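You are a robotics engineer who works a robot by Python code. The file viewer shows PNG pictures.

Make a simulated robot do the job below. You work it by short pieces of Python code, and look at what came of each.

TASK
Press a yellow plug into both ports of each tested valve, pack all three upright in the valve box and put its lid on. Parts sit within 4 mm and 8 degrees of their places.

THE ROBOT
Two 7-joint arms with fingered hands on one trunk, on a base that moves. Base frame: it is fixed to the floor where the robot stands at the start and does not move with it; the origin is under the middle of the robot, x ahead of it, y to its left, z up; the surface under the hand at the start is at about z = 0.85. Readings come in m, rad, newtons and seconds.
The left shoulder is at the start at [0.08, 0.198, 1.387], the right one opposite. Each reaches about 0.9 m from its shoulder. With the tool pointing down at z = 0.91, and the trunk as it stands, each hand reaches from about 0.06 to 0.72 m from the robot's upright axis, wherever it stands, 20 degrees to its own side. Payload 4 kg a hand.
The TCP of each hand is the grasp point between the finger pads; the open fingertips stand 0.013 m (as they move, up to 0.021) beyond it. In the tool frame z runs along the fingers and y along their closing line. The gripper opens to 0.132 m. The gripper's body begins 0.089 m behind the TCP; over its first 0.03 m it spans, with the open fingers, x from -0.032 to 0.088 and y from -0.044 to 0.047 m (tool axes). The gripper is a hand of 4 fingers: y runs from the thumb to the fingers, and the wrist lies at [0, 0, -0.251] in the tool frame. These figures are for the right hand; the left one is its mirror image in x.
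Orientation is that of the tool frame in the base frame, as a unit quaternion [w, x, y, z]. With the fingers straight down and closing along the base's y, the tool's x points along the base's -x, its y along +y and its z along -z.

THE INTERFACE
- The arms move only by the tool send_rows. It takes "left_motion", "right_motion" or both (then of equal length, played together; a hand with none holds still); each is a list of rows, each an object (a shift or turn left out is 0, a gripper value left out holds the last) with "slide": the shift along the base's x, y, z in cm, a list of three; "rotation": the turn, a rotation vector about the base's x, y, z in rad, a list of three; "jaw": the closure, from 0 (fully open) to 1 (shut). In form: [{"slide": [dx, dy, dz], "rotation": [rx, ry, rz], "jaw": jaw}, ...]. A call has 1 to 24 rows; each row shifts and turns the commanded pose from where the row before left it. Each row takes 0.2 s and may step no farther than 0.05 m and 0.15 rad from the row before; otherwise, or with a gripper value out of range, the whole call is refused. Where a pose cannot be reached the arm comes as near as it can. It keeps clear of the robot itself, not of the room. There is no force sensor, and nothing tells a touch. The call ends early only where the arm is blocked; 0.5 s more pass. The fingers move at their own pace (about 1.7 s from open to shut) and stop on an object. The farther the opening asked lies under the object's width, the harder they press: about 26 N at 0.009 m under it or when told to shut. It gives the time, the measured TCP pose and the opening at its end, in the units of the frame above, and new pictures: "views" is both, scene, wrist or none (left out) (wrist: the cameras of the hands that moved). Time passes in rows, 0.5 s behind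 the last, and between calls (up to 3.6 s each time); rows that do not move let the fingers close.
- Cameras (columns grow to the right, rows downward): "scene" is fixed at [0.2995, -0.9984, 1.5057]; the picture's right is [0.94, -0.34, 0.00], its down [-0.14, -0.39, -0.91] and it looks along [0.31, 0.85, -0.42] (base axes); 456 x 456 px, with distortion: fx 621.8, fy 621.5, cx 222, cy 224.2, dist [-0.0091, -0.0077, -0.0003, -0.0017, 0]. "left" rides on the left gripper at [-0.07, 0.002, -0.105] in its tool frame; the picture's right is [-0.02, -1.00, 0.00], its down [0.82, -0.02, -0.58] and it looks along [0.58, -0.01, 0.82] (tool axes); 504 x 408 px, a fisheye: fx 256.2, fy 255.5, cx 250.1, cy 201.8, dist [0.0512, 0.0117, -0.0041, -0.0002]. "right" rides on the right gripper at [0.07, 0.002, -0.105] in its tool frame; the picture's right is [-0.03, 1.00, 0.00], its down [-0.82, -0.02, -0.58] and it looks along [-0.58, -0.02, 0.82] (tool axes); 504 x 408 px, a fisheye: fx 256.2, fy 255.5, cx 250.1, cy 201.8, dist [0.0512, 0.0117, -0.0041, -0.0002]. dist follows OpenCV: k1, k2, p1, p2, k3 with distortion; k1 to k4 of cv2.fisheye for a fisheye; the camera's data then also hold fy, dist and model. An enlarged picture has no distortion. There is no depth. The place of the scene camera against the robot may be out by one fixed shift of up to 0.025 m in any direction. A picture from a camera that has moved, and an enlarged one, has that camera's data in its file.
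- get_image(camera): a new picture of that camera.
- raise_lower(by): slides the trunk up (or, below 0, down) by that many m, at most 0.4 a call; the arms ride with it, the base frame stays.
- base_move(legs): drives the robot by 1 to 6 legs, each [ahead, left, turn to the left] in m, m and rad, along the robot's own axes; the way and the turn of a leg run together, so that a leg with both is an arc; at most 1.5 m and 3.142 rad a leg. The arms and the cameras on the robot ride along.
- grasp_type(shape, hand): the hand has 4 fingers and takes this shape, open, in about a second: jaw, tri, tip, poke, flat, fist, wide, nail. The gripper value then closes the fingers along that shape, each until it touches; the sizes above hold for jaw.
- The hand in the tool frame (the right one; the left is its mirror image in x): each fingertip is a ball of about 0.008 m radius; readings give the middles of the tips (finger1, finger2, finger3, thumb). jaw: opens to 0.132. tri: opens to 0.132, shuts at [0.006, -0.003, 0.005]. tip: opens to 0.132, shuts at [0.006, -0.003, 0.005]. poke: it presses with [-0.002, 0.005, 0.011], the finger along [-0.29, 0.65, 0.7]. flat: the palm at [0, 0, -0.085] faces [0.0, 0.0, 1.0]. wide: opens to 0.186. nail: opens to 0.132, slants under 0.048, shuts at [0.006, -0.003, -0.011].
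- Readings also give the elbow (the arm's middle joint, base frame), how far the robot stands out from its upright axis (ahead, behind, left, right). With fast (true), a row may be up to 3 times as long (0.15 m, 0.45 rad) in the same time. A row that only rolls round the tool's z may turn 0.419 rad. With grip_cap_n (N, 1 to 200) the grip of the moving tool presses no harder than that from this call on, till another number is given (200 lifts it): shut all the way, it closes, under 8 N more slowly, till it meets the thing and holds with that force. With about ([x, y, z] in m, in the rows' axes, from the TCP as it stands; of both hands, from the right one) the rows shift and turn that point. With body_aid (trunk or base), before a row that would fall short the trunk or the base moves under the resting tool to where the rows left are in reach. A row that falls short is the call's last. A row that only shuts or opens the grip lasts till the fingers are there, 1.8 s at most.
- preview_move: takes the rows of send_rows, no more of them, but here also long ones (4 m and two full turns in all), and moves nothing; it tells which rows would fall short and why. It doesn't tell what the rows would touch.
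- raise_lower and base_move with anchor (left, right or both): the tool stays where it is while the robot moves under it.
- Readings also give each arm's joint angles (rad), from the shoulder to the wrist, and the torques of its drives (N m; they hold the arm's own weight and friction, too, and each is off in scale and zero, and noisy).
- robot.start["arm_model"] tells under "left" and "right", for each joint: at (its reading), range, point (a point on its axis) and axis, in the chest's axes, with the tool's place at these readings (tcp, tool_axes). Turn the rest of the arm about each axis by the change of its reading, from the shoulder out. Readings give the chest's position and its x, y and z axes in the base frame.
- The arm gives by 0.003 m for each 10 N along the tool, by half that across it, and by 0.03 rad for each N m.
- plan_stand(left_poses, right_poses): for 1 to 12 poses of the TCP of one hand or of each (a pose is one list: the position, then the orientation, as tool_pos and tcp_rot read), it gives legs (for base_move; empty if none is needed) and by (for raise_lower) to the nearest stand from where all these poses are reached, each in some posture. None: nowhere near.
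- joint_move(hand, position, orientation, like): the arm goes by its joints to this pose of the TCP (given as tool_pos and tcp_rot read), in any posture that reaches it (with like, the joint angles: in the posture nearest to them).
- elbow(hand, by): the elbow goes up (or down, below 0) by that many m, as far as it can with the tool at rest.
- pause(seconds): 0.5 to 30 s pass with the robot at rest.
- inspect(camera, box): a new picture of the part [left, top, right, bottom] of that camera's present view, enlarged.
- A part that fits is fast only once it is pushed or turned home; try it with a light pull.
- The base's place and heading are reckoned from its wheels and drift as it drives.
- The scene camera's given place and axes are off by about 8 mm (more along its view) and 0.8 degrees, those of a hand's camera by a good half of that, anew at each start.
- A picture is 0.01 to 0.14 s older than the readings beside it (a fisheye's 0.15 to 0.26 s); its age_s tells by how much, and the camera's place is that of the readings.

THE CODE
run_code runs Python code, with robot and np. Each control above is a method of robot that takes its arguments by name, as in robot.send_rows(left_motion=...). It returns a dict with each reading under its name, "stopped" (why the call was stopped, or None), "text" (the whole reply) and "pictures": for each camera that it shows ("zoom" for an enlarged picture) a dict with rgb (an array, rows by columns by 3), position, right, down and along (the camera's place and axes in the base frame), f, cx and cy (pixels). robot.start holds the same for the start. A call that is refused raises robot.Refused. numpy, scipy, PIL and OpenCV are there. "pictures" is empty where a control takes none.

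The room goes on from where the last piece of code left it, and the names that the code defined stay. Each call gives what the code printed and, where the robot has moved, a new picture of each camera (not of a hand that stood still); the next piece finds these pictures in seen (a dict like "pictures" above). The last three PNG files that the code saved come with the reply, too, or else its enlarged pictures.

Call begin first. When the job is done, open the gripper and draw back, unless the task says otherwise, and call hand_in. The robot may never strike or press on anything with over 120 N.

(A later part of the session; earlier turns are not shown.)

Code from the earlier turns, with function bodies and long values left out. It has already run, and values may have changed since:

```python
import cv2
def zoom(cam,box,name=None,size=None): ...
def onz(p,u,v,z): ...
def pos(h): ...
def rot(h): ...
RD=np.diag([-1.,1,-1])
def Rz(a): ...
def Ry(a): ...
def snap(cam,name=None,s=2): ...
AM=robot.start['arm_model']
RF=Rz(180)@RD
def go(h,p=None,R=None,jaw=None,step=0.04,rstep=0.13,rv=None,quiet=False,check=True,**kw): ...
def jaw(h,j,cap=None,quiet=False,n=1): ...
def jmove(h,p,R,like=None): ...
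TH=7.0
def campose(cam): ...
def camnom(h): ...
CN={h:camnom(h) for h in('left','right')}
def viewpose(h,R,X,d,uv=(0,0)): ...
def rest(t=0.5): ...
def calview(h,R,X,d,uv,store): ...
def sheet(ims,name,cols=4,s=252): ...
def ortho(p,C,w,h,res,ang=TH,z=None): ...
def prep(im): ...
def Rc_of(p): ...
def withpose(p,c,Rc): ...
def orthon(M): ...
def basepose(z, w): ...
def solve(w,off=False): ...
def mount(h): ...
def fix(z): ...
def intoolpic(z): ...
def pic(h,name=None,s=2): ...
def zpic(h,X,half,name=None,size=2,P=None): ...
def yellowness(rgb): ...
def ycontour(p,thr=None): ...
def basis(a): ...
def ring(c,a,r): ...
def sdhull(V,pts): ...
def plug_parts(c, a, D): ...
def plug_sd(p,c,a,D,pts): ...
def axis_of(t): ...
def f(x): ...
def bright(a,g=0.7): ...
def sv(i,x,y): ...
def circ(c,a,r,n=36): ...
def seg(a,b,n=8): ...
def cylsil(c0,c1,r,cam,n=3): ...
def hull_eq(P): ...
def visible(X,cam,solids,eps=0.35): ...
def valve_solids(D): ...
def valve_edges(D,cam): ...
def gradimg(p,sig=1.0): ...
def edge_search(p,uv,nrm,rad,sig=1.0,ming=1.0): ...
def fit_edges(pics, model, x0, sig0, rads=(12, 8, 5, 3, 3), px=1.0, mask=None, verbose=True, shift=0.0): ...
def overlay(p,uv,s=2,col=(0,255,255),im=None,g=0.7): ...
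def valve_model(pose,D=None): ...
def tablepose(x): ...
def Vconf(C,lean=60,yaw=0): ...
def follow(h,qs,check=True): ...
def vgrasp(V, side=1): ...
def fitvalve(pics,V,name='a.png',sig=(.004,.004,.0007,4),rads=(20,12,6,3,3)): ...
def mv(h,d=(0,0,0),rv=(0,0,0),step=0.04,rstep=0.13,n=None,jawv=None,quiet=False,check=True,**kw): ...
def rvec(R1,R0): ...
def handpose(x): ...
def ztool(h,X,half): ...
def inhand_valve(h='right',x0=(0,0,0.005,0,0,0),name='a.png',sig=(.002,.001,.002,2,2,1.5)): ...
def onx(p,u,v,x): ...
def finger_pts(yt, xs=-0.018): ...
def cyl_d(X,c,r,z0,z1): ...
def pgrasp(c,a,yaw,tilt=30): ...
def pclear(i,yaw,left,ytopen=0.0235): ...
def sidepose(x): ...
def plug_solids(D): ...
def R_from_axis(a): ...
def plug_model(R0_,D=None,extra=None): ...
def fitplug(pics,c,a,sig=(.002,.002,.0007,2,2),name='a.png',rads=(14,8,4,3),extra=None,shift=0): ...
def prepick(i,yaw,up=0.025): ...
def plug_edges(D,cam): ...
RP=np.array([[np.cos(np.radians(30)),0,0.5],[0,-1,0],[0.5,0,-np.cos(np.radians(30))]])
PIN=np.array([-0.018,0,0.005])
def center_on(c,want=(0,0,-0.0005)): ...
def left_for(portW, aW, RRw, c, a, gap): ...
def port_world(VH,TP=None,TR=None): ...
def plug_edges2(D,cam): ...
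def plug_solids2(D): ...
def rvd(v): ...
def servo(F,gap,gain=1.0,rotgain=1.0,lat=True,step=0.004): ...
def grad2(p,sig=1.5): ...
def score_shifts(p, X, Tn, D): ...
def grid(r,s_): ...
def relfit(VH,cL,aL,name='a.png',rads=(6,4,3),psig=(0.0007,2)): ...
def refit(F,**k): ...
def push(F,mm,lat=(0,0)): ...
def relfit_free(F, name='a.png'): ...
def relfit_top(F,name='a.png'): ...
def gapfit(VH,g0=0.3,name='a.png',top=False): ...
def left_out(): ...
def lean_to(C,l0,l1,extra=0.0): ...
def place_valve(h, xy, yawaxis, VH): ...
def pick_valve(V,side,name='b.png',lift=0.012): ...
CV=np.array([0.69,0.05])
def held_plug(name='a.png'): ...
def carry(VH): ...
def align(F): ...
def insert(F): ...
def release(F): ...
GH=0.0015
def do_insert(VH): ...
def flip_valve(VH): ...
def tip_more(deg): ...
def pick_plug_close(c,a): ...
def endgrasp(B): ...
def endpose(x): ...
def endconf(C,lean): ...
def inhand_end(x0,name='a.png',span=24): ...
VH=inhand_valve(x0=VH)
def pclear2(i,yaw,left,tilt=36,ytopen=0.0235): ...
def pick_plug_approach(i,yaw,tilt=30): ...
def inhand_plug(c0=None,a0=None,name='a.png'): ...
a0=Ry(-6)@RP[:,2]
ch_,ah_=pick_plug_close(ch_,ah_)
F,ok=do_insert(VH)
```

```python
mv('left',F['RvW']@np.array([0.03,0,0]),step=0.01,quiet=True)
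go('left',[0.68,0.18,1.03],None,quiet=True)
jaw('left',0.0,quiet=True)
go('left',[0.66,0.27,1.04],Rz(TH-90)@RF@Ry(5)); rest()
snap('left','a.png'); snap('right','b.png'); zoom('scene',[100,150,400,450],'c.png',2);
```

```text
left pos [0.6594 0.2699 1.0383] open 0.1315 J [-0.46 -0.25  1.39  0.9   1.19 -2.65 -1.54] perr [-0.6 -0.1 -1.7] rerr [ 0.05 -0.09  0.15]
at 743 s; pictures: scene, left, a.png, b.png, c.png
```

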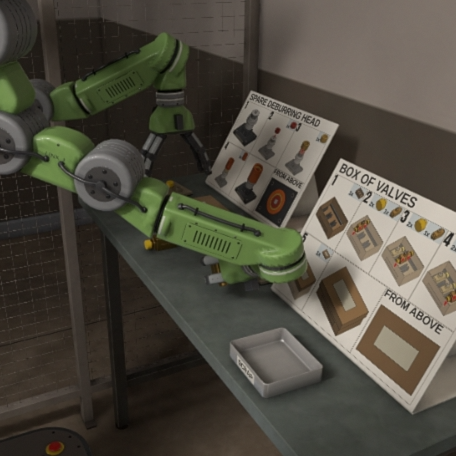

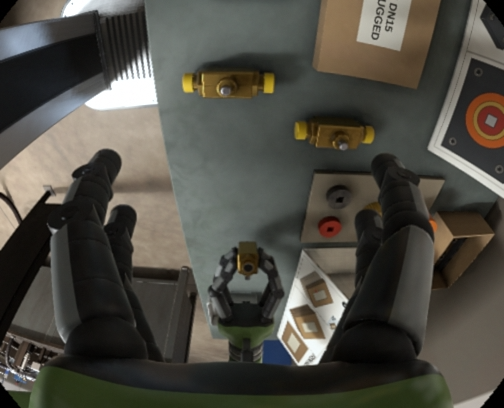

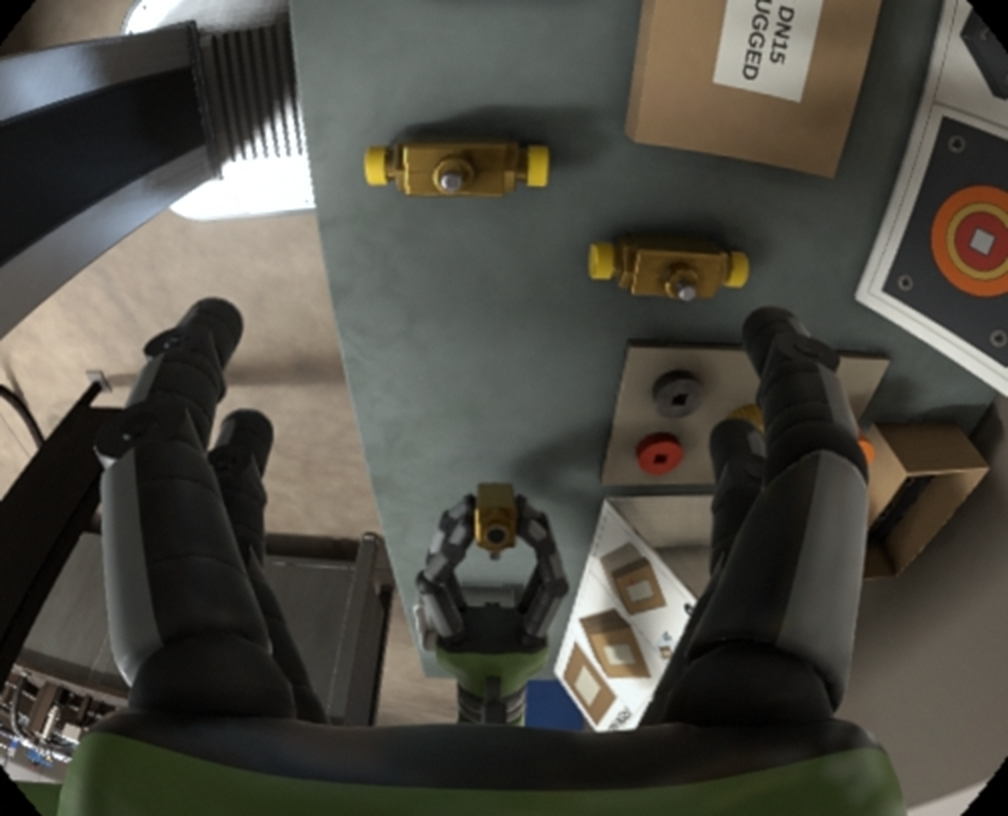

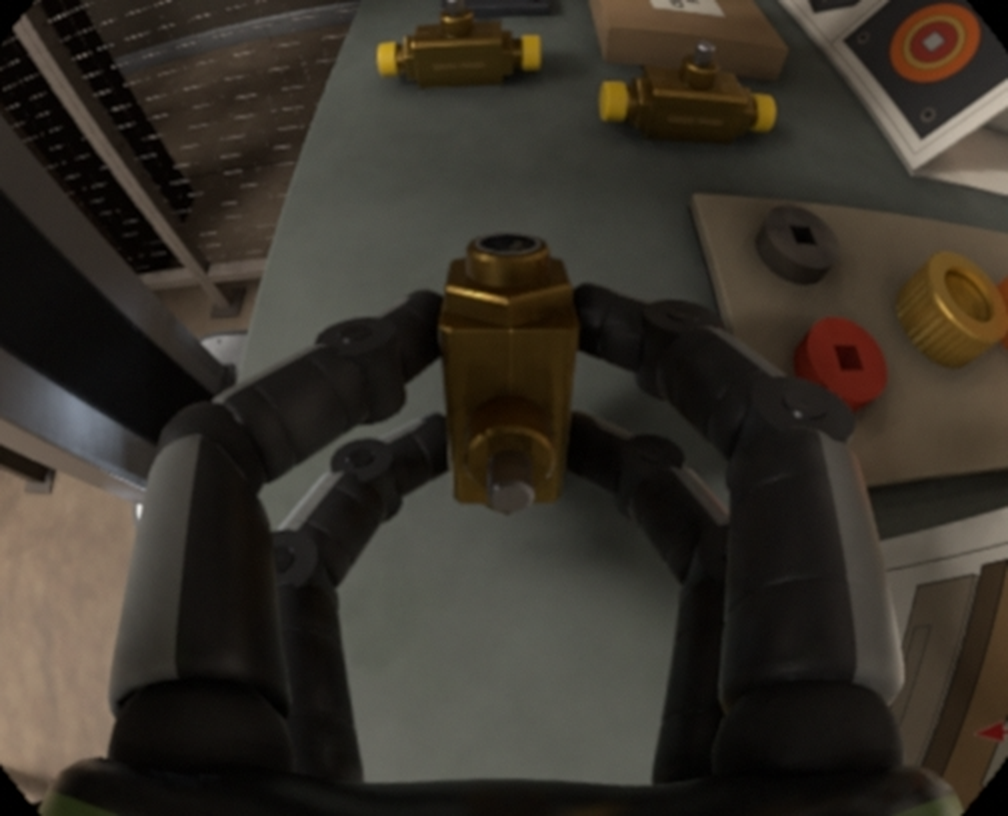

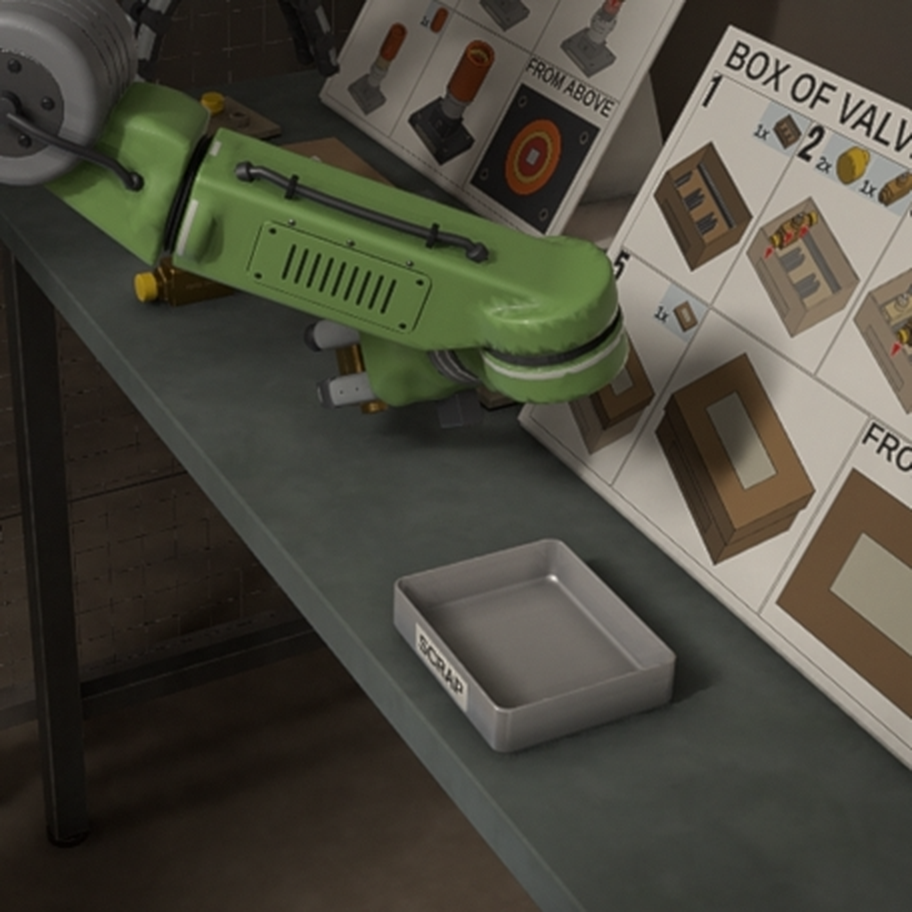

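```python
def yblobs(p,minpx=4):
    a=cv2.GaussianBlur(p['rgb'],(0,0),0.7); hsv=cv2.cvtColor(a,cv2.COLOR_RGB2HSV)
    m=(hsv[...,0]>=20)&(hsv[...,0]<=32)&(hsv[...,1]>150)&(hsv[...,2]>35)
    n,lab,stt,cen=cv2.connectedComponentsWithStats(m.astype(np.uint8))
    return [(cen[i],stt[i,4]) for i in range(1,n) if stt[i,4]>=minpx]
def scan(cam,name,n=3):
    W,H=(456,456) if cam=='scene' else (504,408); out=[]; tiles=[]
    s_=int(np.ceil(W/n)); ys=np.linspace(0,H-s_,int(np.ceil(H/s_))).astype(int); xs=np.linspace(0,W-s_,n).astype(int)
    for y in ys:
        for x in xs:
            p=zoom(cam,[int(x),int(y),int(x+s_),int(y+s_)])
            if cam!='scene': p['cam']=cam; p['tp']=pos(cam); p['tR']=rot(cam); p=fix(p)
            im=bright(p['rgb']).copy()
            for c,ar in yblobs(p):
                cv2.circle(im,(int(c[0]),int(c[1])),int(10+np.sqrt(ar)),(255,0,0),1)
                out.append((np.round(onz(p,*c,0.86),2),np.round(onz(p,*c,0.01),2),int(ar)))
            tiles.append(im)
    sheet(tiles,name,n,504); return out
for cam,nm in (('scene','a.png'),('left','b.png')):
    for o in scan(cam,nm): print(cam,*o)
```

```text
58 0.27 0.86] [0.96 1.95 0.01] 539
scene [0.74 0.64 0.86] [1.32 2.79 0.01] 398
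scene [0.94 0.38 0.86] [1.79 2.2  0.01] 4
scene [0.61 0.31 0.86] [1.02 2.04 0.01] 6
scene [0.6  0.31 0.86] [1.01 2.03 0.01] 11
scene [0.61 0.3  0.86] [1.02 2.01 0.01] 6
scene [0.61 0.27 0.86] [1.02 1.94 0.01] 600
scene [0.63 0.26 0.86] [1.08 1.92 0.01] 5
scene [0.69 0.11 0.86] [1.2  1.57 0.01] 299
scene [0.7  0.11 0.86] [1.22 1.57 0.01] 5
scene [0.7  0.09 0.86] [1.22 1.53 0.01] 8
scene [0.68 0.04 0.86] [1.18 1.41 0.01] 47
scene [0.69 0.05 0.86] [1.21 1.42 0.01] 8
scene [0.68 0.04 0.86] [1.19 1.41 0.01] 4
scene [0.68 0.04 0.86] [1.19 1.4  0.01] 4
scene [1.23 0.29 0.86] [2.45 2.   0.01] 737
scene [1.25 0.15 0.86] [2.49 1.65 0.01] 942
scene [1.13 0.21 0.86] [2.23 1.8  0.01] 55
scene [1.08 0.18 0.86] [2.11 1.73 0.01] 67
scene [1.13 0.03 0.86] [2.23 1.37 0.01] 75
scene [1.08 0.01 0.86] [2.11 1.33 0.01] 84
scene [ 1.08 -0.16  0.86] [2.11 0.93 0.01] 126
scene [ 0.31 -0.31  0.86] [0.32 0.6  0.01] 798
left [0.36 0.44 0.86] [-0.53  0.7   0.01] 29
left [0.62 0.28 0.86] [0.51 0.05 0.01] 352
left [0.59 0.28 0.86] [0.42 0.05 0.01] 260
left [0.61 0.28 0.86] [0.47 0.05 0.01] 53
left [0.61 0.28 0.86] [0.5  0.06 0.01] 5067
left [0.67 0.28 0.86] [0.72 0.06 0.01] 2794
left [0.66 0.29 0.86] [0.69 0.11 0.01] 7
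left [0.65 0.29 0.86] [0.66 0.09 0.01] 11
left [0.63 0.28 0.86] [0.57 0.06 0.01] 442
left [0.66 0.29 0.86] [0.68 0.1  0.01] 5
left [0.65 0.29 0.86] [0.65 0.09 0.01] 9
left [0.61 0.28 0.86] [0.47 0.05 0.01] 4
left [0.65 0.29 0.86] [0.67 0.08 0.01] 12
left [0.65 0.29 0.86] [0.65 0.08 0.01] 4
left [0.66 0.28 0.86] [0.7  0.07 0.01] 6
left [0.65 0.28 0.86] [0.64 0.06 0.01] 4
left [0.65 0.28 0.86] [0.66 0.06 0.01] 25
left [0.66 0.28 0.86] [0.67 0.05 0.01] 7
left [0.61 0.26 0.86] [ 0.5  -0.01  0.01] 10
left [0.62 0.26 0.86] [ 0.54 -0.01  0.01] 14
left [0.63 0.27 0.86] [ 0.57 -0.    0.01] 9
left [0.65 0.27 0.86] [0.66 0.01 0.01] 47
left [0.73 0.24 0.86] [ 0.96 -0.11  0.01] 1379
left [0.74 0.25 0.86] [ 1.01 -0.08  0.01] 23
left [0.75 0.25 0.86] [ 1.05 -0.07  0.01] 7
left [0.79 0.26 0.86] [ 1.21 -0.04  0.01] 30
left [0.76 0.25 0.86] [ 1.08 -0.07  0.01] 17
left [0.75 0.25 0.86] [ 1.04 -0.08  0.01] 9
left [0.77 0.25 0.86] [ 1.15 -0.06  0.01] 4
left [0.78 0.25 0.86] [ 1.18 -0.06  0.01] 6
left [0.75 0.25 0.86] [ 1.06 -0.08  0.01] 6
left [0.75 0.24 0.86] [ 1.05 -0.09  0.01] 6
left [0.75 0.24 0.86] [ 1.06 -0.09  0.01] 4
left [0.75 0.24 0.86] [ 1.04 -0.1   0.01] 4
left [0.8  0.25 0.86] [ 1.24 -0.08  0.01] 4
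left [0.79 0.24 0.86] [ 1.21 -0.09  0.01] 24
left [0.75 0.24 0.86] [ 1.07 -0.12  0.01] 20
left [0.75 0.24 0.86] [ 1.05 -0.13  0.01] 28
left [0.77 0.23 0.86] [ 1.15 -0.14  0.01] 171
left [0.79 0.24 0.86] [ 1.23 -0.1   0.01] 5
left [0.79 0.24 0.86] [ 1.22 -0.1   0.01] 6
left [0.76 0.24 0.86] [ 1.09 -0.12  0.01] 4
left [0.77 0.24 0.86] [ 1.11 -0.12  0.01] 5
left [0.78 0.24 0.86] [ 1.17 -0.11  0.01] 4
left [0.75 0.23 0.86] [ 1.03 -0.14  0.01] 9
left [0.75 0.23 0.86] [ 1.04 -0.13  0.01] 4
left [0.75 0.23 0.86] [ 1.05 -0.14  0.01] 4
left [0.79 0.24 0.86] [ 1.23 -0.12  0.01] 12
left [0.8  0.24 0.86] [ 1.24 -0.11  0.01] 10
left [0.8  0.24 0.86] [ 1.25 -0.12  0.01] 22
left [0.75 0.23 0.86] [ 1.05 -0.15  0.01] 7
left [0.76 0.23 0.86] [ 1.09 -0.14  0.01] 5
left [0.76 0.23 0.86] [ 1.1  -0.14  0.01] 4
left [0.8  0.24 0.86] [ 1.24 -0.12  0.01] 6
left [0.75 0.23 0.86] [ 1.06 -0.16  0.01] 24
left [0.77 0.23 0.86] [ 1.13 -0.14  0.01] 5
left [0.75 0.23 0.86] [ 1.04 -0.16  0.01] 15
left [0.76 0.23 0.86] [ 1.08 -0.16  0.01] 22
left [0.75 0.23 0.86] [ 1.05 -0.16  0.01] 6
left [0.8  0.23 0.86] [ 1.23 -0.14  0.01] 12
left [0.8  0.23 0.86] [ 1.25 -0.14  0.01] 16
left [0.78 0.23 0.86] [ 1.16 -0.16  0.01] 13
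left [0.75 0.22 0.86] [ 1.05 -0.18  0.01] 6
left [0.75 0.22 0.86] [ 1.06 -0.17  0.01] 6
left [0.76 0.22 0.86] [ 1.08 -0.18  0.01] 19
left [0.79 0.23 0.86] [ 1.23 -0.16  0.01] 9
left [0.8  0.23 0.86] [ 1.25 -0.16  0.01] 6
left [0.8  0.23 0.86] [ 1.26 -0.16  0.01] 8
left [1.01 0.33 0.86] [2.1  0.24 0.01] 864
left [0.73 0.24 0.86] [ 0.96 -0.11  0.01] 261
left [0.81 0.25 0.86] [ 1.31 -0.06  0.01] 203
left [0.76 0.25 0.86] [ 1.11 -0.06  0.01] 9
left [0.77 0.25 0.86] [ 1.14 -0.06  0.01] 9
left [0.78 0.25 0.86] [ 1.19 -0.06  0.01] 19
left [0.8  0.26 0.86] [ 1.25 -0.04  0.01] 6
left [0.75 0.24 0.86] [ 1.06 -0.09  0.01] 15
left [0.74 0.24 0.86] [ 1.02 -0.1   0.01] 5
left [0.77 0.23 0.86] [ 1.15 -0.13  0.01] 39
left [0.79 0.24 0.86] [ 1.22 -0.09  0.01] 4
left [0.76 0.23 0.86] [ 1.08 -0.14  0.01] 28
left [0.8  0.24 0.86] [ 1.24 -0.11  0.01] 5
left [0.75 0.23 0.86] [ 1.05 -0.16  0.01] 15
left [0.75 0.25 0.86] [ 1.07 -0.05  0.01] 694
left [0.74 0.26 0.86] [ 1.02 -0.04  0.01] 5
left [0.74 0.25 0.86] [ 1.02 -0.05  0.01] 5
left [0.73 0.24 0.86] [ 0.96 -0.11  0.01] 1950
left [0.74 0.25 0.86] [ 1.   -0.06  0.01] 25
left [0.74 0.25 0.86] [ 1.01 -0.08  0.01] 21
left [0.77 0.25 0.86] [ 1.12 -0.06  0.01] 5
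left [0.75 0.25 0.86] [ 1.04 -0.08  0.01] 18
left [0.76 0.25 0.86] [ 1.09 -0.07  0.01] 9
left [0.75 0.25 0.86] [ 1.06 -0.08  0.01] 10
left [0.74 0.24 0.86] [ 1.01 -0.09  0.01] 7
left [0.75 0.24 0.86] [ 1.05 -0.09  0.01] 5
left [0.74 0.24 0.86] [ 1.01 -0.1   0.01] 42
left [0.75 0.24 0.86] [ 1.07 -0.1   0.01] 9
left [0.75 0.24 0.86] [ 1.06 -0.12  0.01] 42
left [0.74 0.24 0.86] [ 0.99 -0.12  0.01] 4
left [0.75 0.24 0.86] [ 1.04 -0.11  0.01] 7
left [0.74 0.23 0.86] [ 1.03 -0.14  0.01] 250
left [0.74 0.24 0.86] [ 1.03 -0.12  0.01] 8
left [0.76 0.24 0.86] [ 1.09 -0.12  0.01] 11
left [0.77 0.23 0.86] [ 1.14 -0.15  0.01] 194
left [0.75 0.23 0.86] [ 1.07 -0.13  0.01] 10
left [0.77 0.23 0.86] [ 1.11 -0.13  0.01] 11
left [0.75 0.23 0.86] [ 1.05 -0.15  0.01] 24
left [0.76 0.23 0.86] [ 1.09 -0.13  0.01] 5
left [0.76 0.23 0.86] [ 1.09 -0.14  0.01] 5
left [0.75 0.23 0.86] [ 1.07 -0.15  0.01] 10
left [0.76 0.23 0.86] [ 1.1  -0.15  0.01] 4
left [0.77 0.23 0.86] [ 1.12 -0.14  0.01] 4
left [0.75 0.23 0.86] [ 1.03 -0.16  0.01] 4
left [0.75 0.23 0.86] [ 1.05 -0.16  0.01] 4
left [0.76 0.23 0.86] [ 1.07 -0.16  0.01] 7
left [0.75 0.22 0.86] [ 1.05 -0.17  0.01] 16
left [0.75 0.22 0.86] [ 1.06 -0.17  0.01] 17
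left [0.76 0.23 0.86] [ 1.11 -0.16  0.01] 20
left [0.76 0.22 0.86] [ 1.08 -0.17  0.01] 6
left [0.77 0.22 0.86] [ 1.12 -0.17  0.01] 5
left [0.78 0.22 0.86] [ 1.17 -0.17  0.01] 6
left [ 0.69 -0.    0.86] [ 0.81 -1.08  0.01] 102
left [0.71 0.01 0.86] [ 0.87 -1.05  0.01] 18
left [ 0.7  -0.01  0.86] [ 0.83 -1.11  0.01] 68
left [ 0.69 -0.02  0.86] [ 0.79 -1.16  0.01] 69
left [ 0.69 -0.05  0.86] [ 0.81 -1.27  0.01] 168
left [ 0.7  -0.02  0.86] [ 0.85 -1.18  0.01] 12
left [ 0.68 -0.04  0.86] [ 0.79 -1.24  0.01] 4
left [ 0.69 -0.04  0.86] [ 0.81 -1.25  0.01] 7
left [ 0.72 -0.05  0.86] [ 0.92 -1.27  0.01] 22
left [ 0.7  -0.06  0.86] [ 0.85 -1.31  0.01] 11
left [ 0.7  -0.06  0.86] [ 0.86 -1.34  0.01] 39
left [ 0.71 -0.06  0.86] [ 0.9  -1.32  0.01] 9
left [ 0.7  -0.06  0.86] [ 0.83 -1.33  0.01] 5
left [ 0.71 -0.06  0.86] [ 0.89 -1.33  0.01] 5
left [1.   0.31 0.86] [2.06 0.19 0.01] 2147
left [1.01 0.34 0.86] [2.11 0.31 0.01] 151
left [0.81 0.25 0.86] [ 1.31 -0.06  0.01] 663
left [0.8  0.26 0.86] [ 1.26 -0.03  0.01] 5
left [0.77 0.25 0.86] [ 1.13 -0.05  0.01] 13
left [0.78 0.25 0.86] [ 1.16 -0.05  0.01] 4
left [0.77 0.25 0.86] [ 1.12 -0.07  0.01] 6
left [0.8  0.25 0.86] [ 1.27 -0.07  0.01] 10
left [0.78 0.24 0.86] [ 1.16 -0.11  0.01] 13
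left [0.78 0.24 0.86] [ 1.18 -0.1   0.01] 6
left [0.77 0.23 0.86] [ 1.14 -0.13  0.01] 16
left [0.79 0.24 0.86] [ 1.19 -0.12  0.01] 5
left [0.78 0.23 0.86] [ 1.16 -0.16  0.01] 16
left [0.8  0.23 0.86] [ 1.24 -0.16  0.01] 10
left [0.87 0.14 0.86] [ 1.56 -0.52  0.01] 311
left [ 0.69 -0.01  0.86] [ 0.81 -1.14  0.01] 300
left [ 0.7  -0.01  0.86] [ 0.86 -1.11  0.01] 4
left [ 0.71 -0.02  0.86] [ 0.9  -1.14  0.01] 10
left [ 0.69 -0.06  0.86] [ 0.82 -1.32  0.01] 49
left [ 0.71 -0.06  0.86] [ 0.89 -1.3   0.01] 5
left [ 0.7  -0.07  0.86] [ 0.86 -1.34  0.01] 11
left [ 0.71 -0.06  0.86] [ 0.9  -1.32  0.01] 4
left [ 0.89 -0.86  0.86] [ 1.62 -4.53  0.01] 26
at 743 s; pictures: a.png, b.png
```

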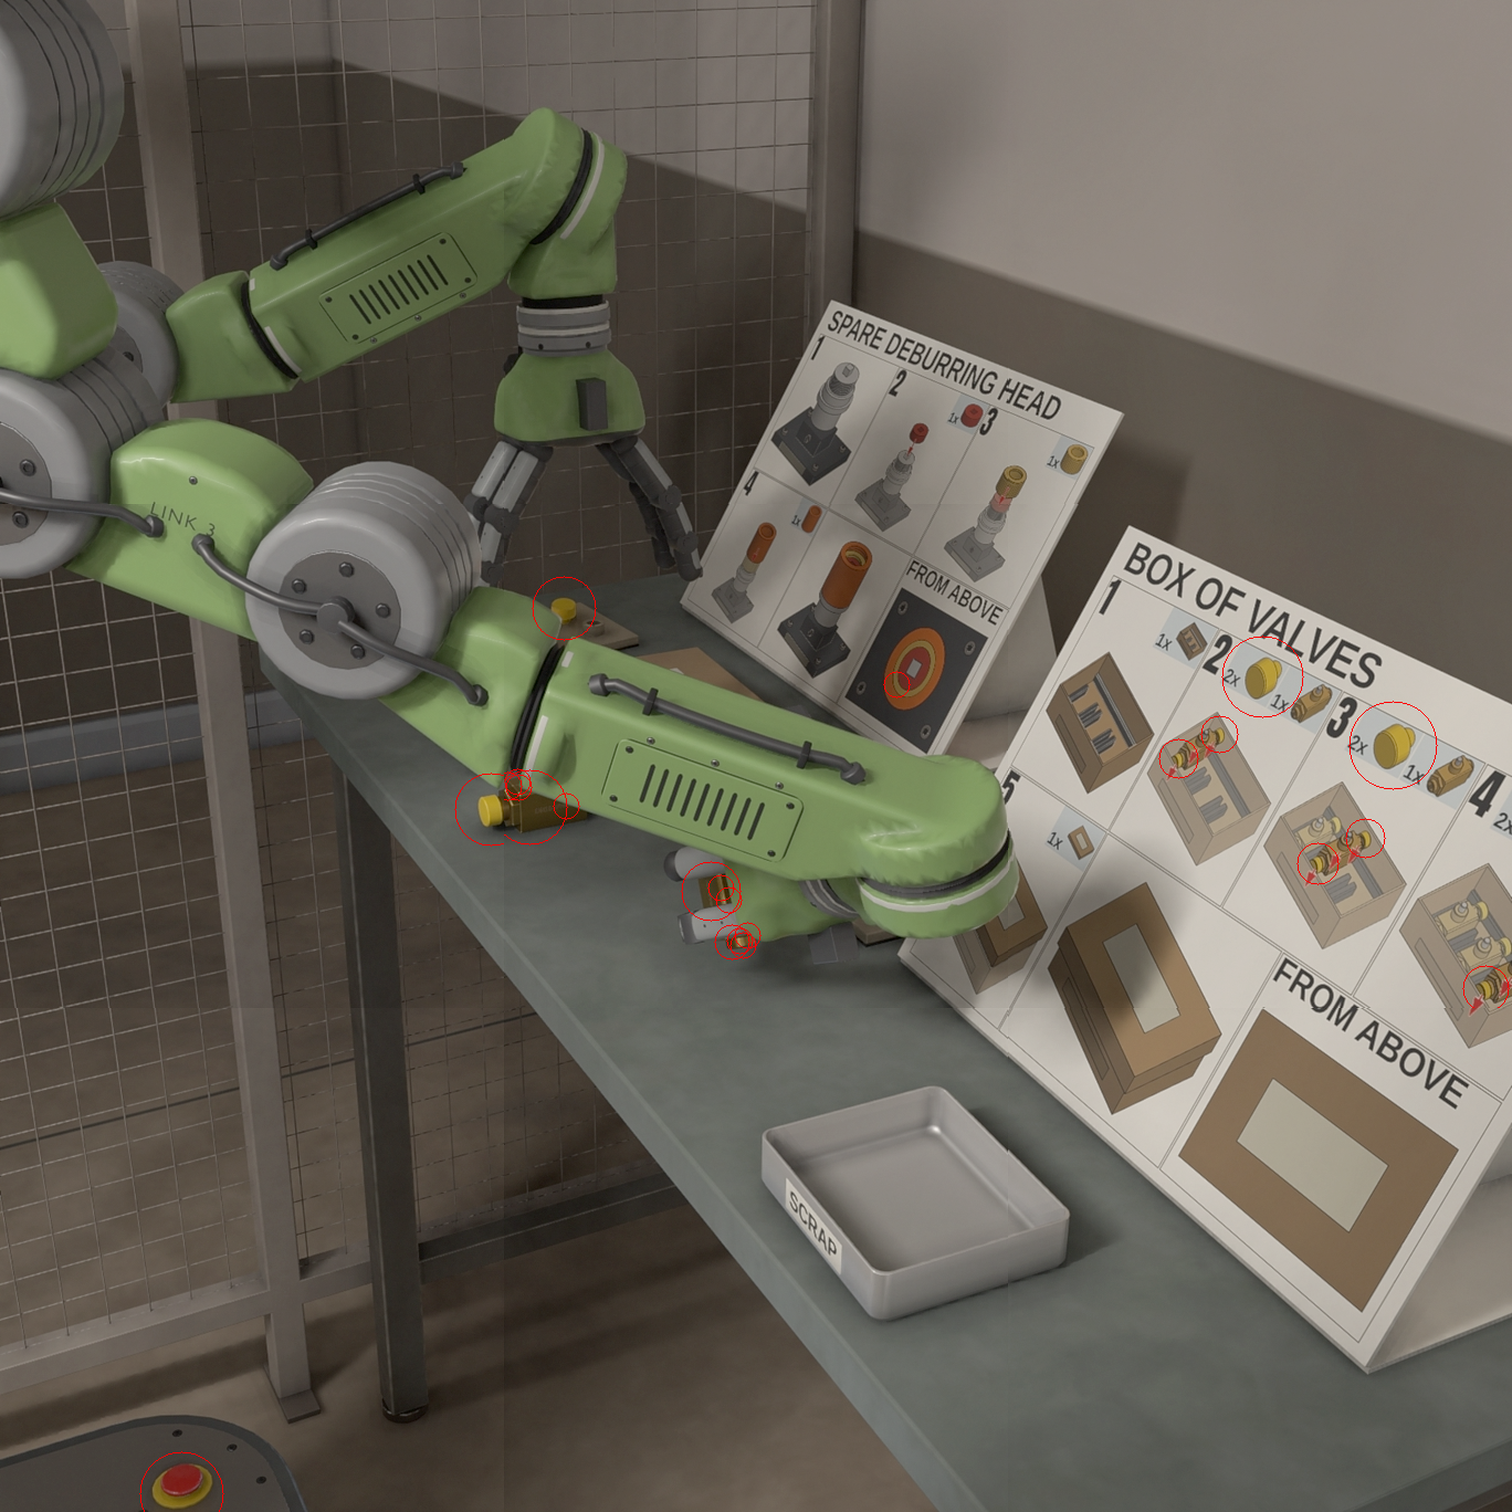

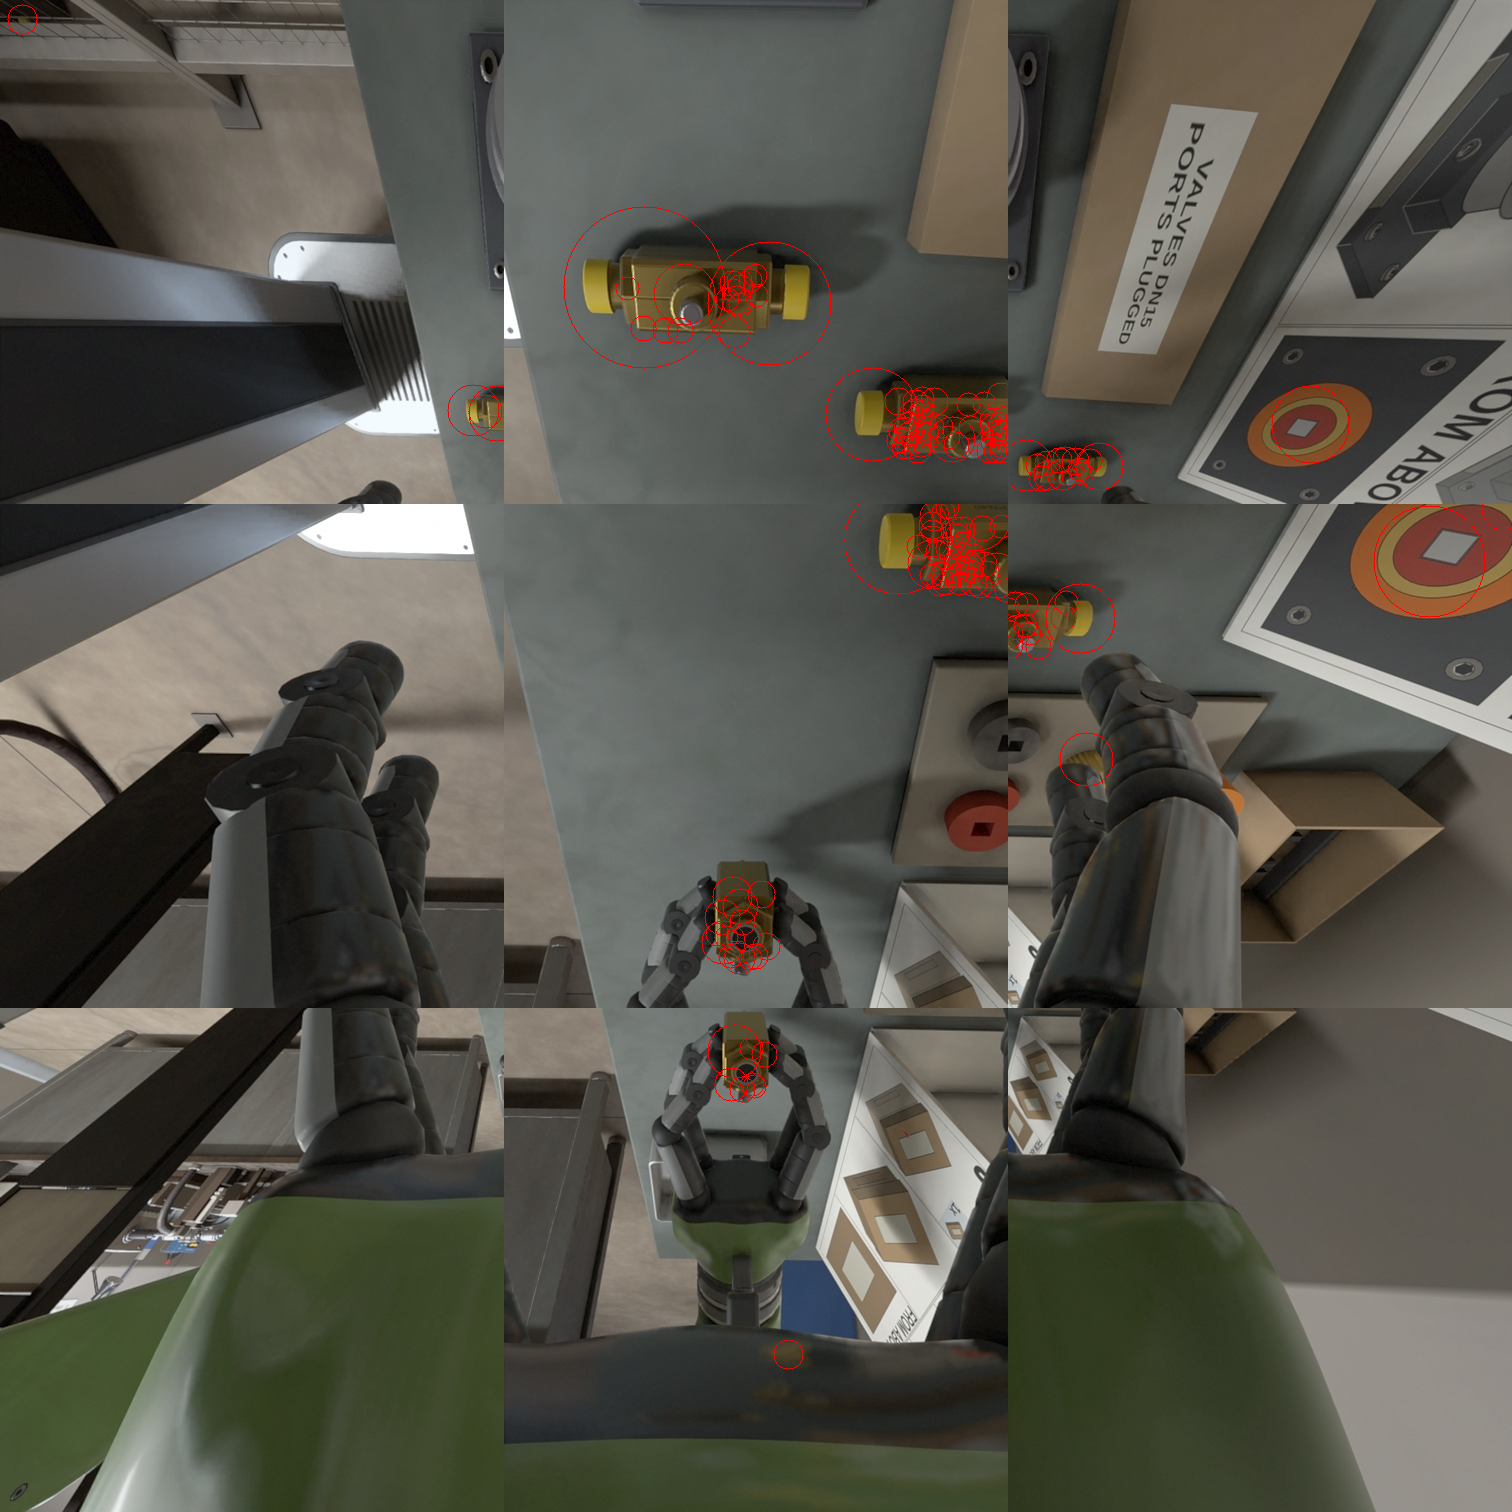

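```python
VH=inhand_valve(x0=VH,name=None)
lean_to(CV,60,0,0.005)
VB=place_valve('right',CV,TH+90,VH)
jaw('right',0)
def yblobs(p,minpx=6):
    a=cv2.GaussianBlur(p['rgb'],(0,0),0.7); hsv=cv2.cvtColor(a,cv2.COLOR_RGB2HSV)
    m=((hsv[...,0]>=20)&(hsv[...,0]<=32)&(hsv[...,1]>140)&(hsv[...,2]>30)).astype(np.uint8)
    m=cv2.morphologyEx(m,cv2.MORPH_CLOSE,np.ones((15,15),np.uint8))
    n,lab,stt,cen=cv2.connectedComponentsWithStats(m)
    return [(cen[i],stt[i,4]) for i in range(1,n) if stt[i,4]>=minpx]
go('right',[0.60,-0.15,1.0],Rz(TH)@RD)
go('right',[0.50,-0.35,1.02],Rz(TH-90)@RD@Ry(-10)); rest()
snap('right','a.png')
for o in scan('right','b.png'): print(*o)
```

```text
n 157 med px 0.53 shifts [0. 0.]
in hand [-0.2757  1.1129  4.5486] [0.6846 1.0133 1.2828] sd [0.0599 0.0506 0.0949] [0.1319 0.1257 0.0876]
right pos [0.6889 0.0511 0.8819] open 0.0242 J [ 0.08 -0.44  1.21  0.92  0.69 -2.06  0.61]
right pos [0.6884 0.0517 0.9345] open 0.0506 J [ 0.07 -0.5   1.36  0.93  0.77 -2.22  0.7 ]
jaw 0 0.1311 [[0.0172, 0.0739, 0.0047], [-0.0182, 0.074, 0.0064], [-0.0172, -0.0745, 0.006], [0.0183, -0.0733, 0.0048]]
right pos [ 0.5993 -0.1521  1.0021] open 0.1313 J [ 0.7  -0.59  1.39  1.2   1.12 -2.66 -1.16] perr [-0.7 -2.1  2.1] rerr [0.46 0.03 0.45]
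right pos [ 0.5024 -0.3499  1.0223] open 0.1313 J [ 1.19 -0.4   1.42  0.96  0.76 -2.29 -0.37] perr [2.4 0.1 2.3] rerr [ 0.3   0.52 -0.29]
[5.55 4.19 0.86] [22.76 19.36  0.01] 448
[0.   0.65 0.86] [-1.68  3.75  0.01] 176
at 763 s; pictures: scene, right, a.png, b.png
```

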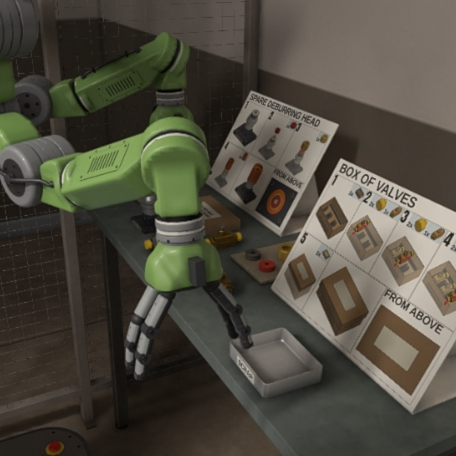

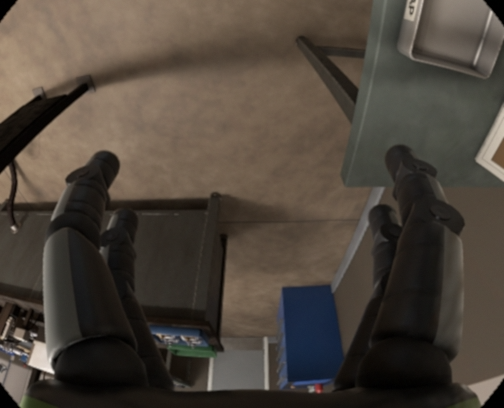

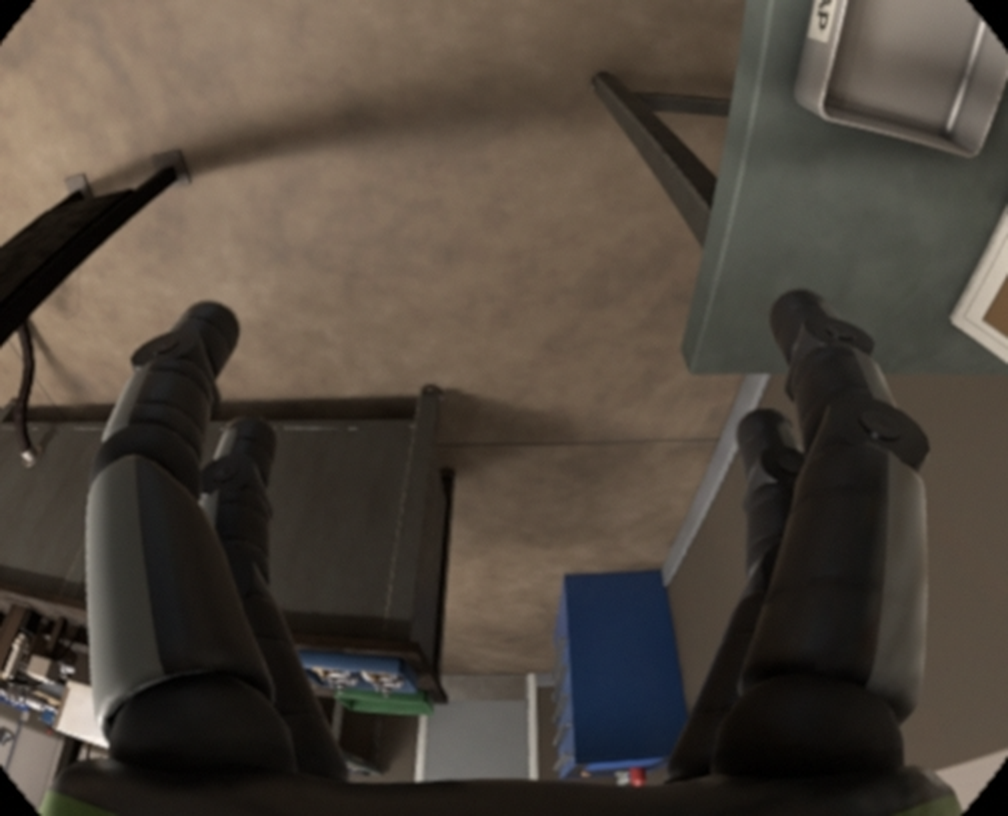

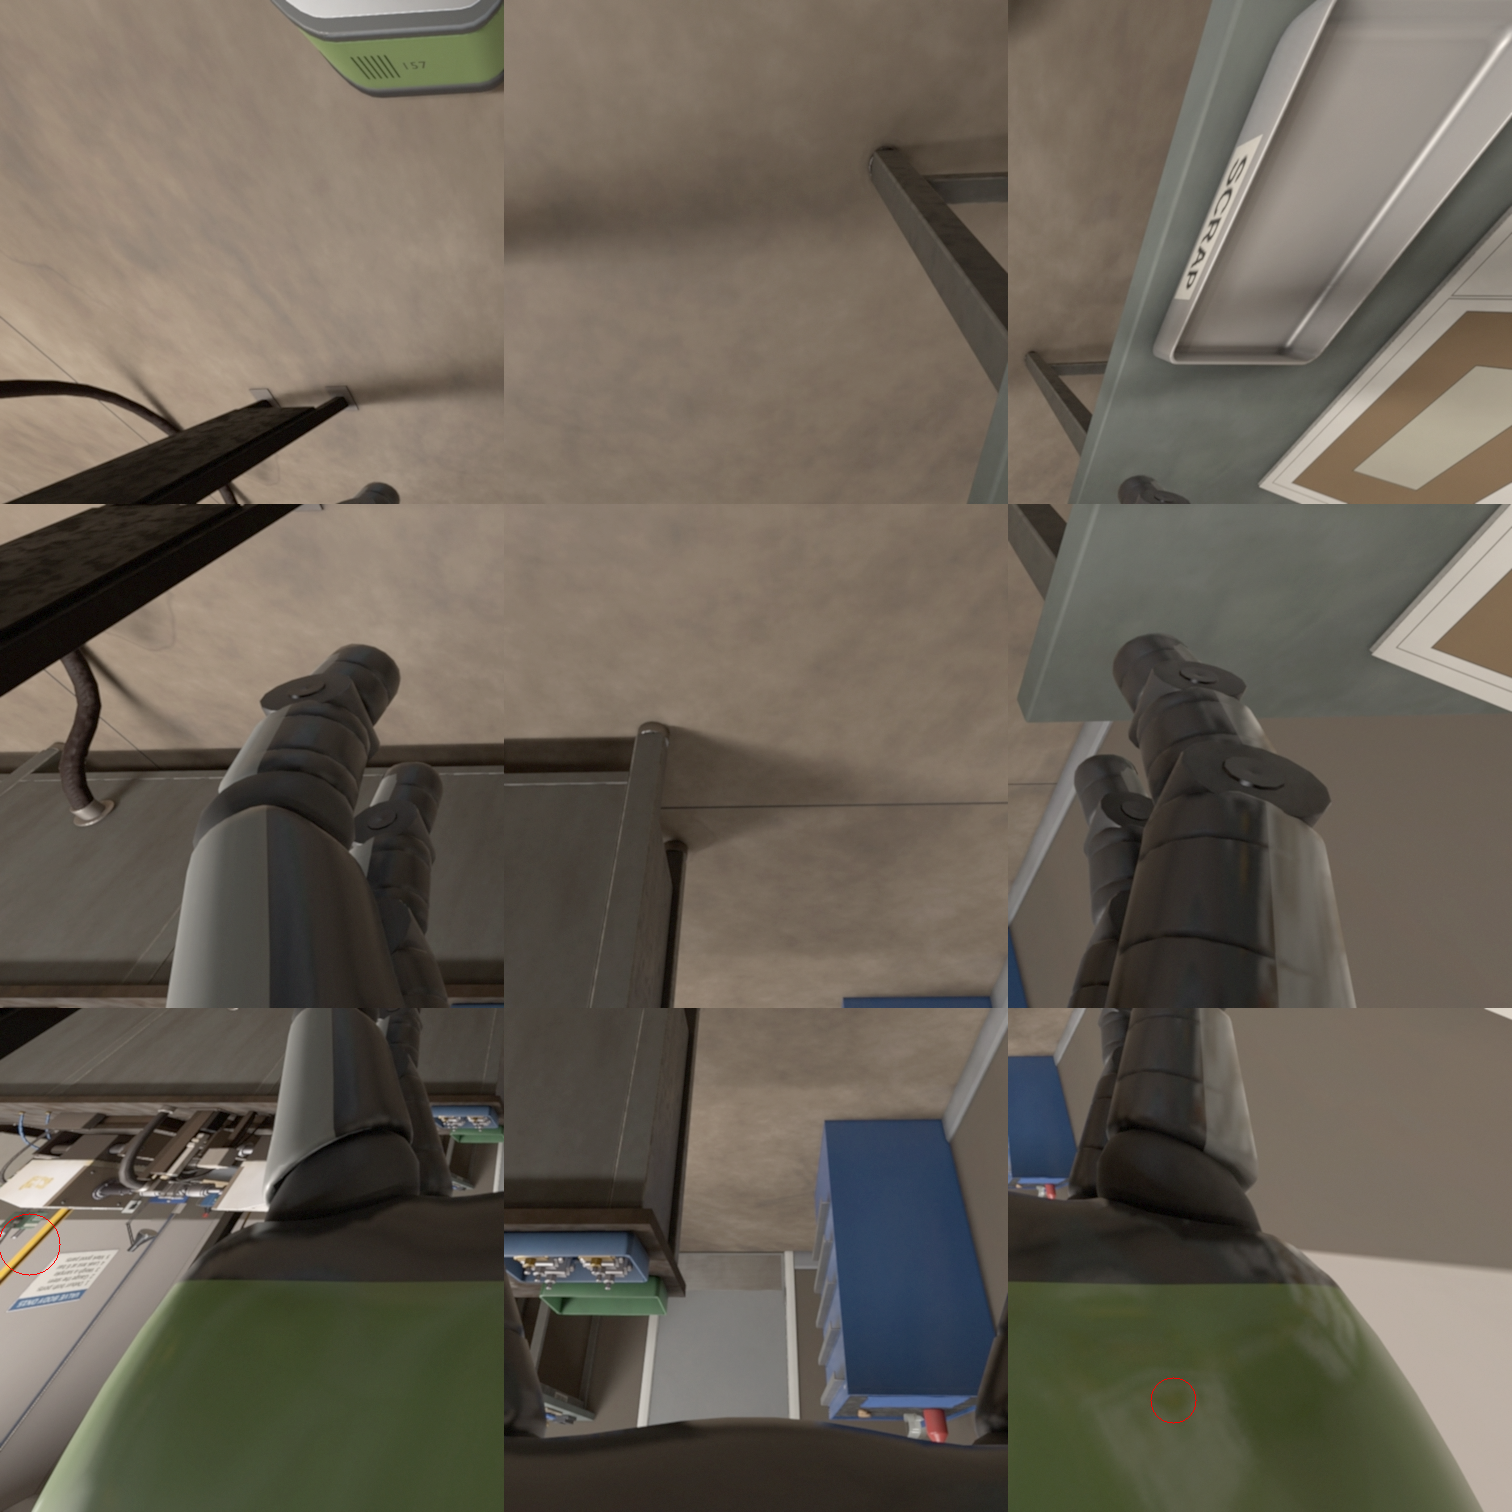

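```python
import inspect as _insp
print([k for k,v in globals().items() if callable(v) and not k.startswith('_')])
print(robot.start.keys())
r=robot.get_image(camera='scene')
print(r['text'][:3000])
from PIL import Image
Image.fromarray(r['pictures']['scene']['rgb']).resize((912,912),Image.LANCZOS).save('scene_now.png')
```

```text
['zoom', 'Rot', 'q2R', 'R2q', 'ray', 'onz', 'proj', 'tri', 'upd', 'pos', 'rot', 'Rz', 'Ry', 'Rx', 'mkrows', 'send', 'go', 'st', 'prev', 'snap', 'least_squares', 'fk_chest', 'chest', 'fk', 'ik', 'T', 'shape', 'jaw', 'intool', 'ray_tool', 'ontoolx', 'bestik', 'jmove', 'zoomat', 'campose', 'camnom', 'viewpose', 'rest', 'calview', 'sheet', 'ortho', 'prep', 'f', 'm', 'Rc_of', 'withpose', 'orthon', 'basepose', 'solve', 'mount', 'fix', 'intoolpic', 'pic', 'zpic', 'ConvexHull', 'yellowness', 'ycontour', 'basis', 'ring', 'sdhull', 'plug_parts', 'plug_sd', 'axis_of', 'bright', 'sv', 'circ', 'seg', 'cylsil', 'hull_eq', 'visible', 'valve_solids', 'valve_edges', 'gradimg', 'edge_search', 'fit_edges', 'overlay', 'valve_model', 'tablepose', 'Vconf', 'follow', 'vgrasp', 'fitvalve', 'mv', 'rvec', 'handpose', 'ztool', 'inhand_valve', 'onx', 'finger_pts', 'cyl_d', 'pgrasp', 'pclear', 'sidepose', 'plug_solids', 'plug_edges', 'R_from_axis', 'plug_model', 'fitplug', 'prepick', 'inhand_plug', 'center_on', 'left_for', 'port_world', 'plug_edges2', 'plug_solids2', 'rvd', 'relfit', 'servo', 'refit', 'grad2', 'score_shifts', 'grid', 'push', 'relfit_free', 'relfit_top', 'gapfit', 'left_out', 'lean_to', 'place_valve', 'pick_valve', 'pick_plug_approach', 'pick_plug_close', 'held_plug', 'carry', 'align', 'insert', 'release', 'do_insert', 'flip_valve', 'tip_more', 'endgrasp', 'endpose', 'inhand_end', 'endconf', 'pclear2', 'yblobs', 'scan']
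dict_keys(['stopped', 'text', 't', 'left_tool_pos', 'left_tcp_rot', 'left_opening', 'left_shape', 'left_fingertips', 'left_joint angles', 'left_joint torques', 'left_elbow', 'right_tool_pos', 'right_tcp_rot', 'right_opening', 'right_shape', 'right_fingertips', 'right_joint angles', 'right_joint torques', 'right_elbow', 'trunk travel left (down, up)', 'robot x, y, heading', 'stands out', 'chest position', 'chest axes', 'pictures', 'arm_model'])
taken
at 763 s; pictures: scene_now.png
```

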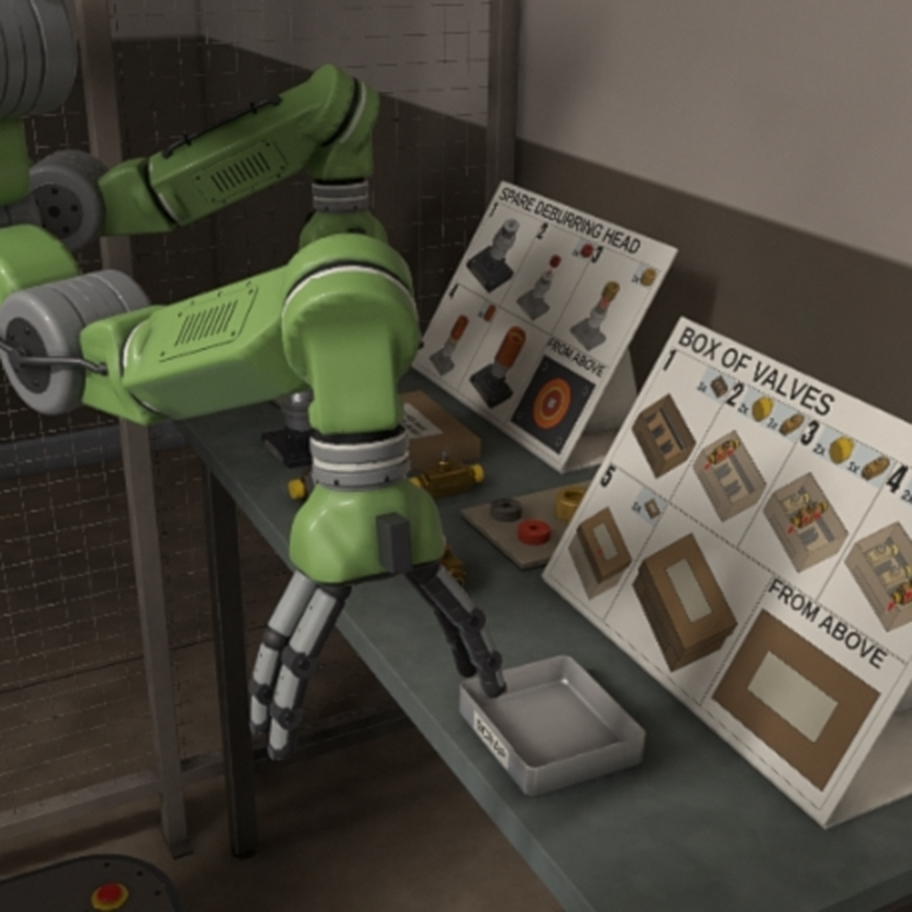

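```python
pl=pic('left'); pr=pic('right')
Image.fromarray(bright(pl['rgb'],0.6)).resize((1008,816),Image.LANCZOS).save('l.png')
Image.fromarray(bright(pr['rgb'],0.6)).resize((1008,816),Image.LANCZOS).save('r.png')
print(CN); print(RD,RF); print(AM['right']['range'],AM['left']['range'])
```

```text
{'left': (array([-0.0706,  0.0011, -0.1034]), array([[-0.0289,  0.8152,  0.5784],
       [-0.9996, -0.0229, -0.0177],
       [-0.0011, -0.5787,  0.8155]])), 'right': (array([ 0.0699, -0.0002, -0.1043]), array([[-0.024 , -0.8152, -0.5787],
       [ 0.9997, -0.0189, -0.0151],
       [ 0.0013, -0.5788,  0.8154]]))}
[[-1.  0.  0.]
 [ 0.  1.  0.]
 [ 0.  0. -1.]] [[ 1. -0.  0.]
 [-0. -1.  0.]
 [ 0.  0. -1.]]
[[-1.8675, 1.8675], [-1.15192, 2.16421], [-0.45379, 1.65806], [0.03491, 2.56563], [-2.86234, 2.86234], [-2.86234, 2.86234], [-3.00197, 3.00197]] [[-1.8675, 1.8675], [-1.15192, 2.16421], [-0.45379, 1.65806], [0.03491, 2.56563], [-2.86234, 2.86234], [-2.86234, 2.86234], [-3.00197, 3.00197]]
at 763 s; pictures: l.png, r.png
```

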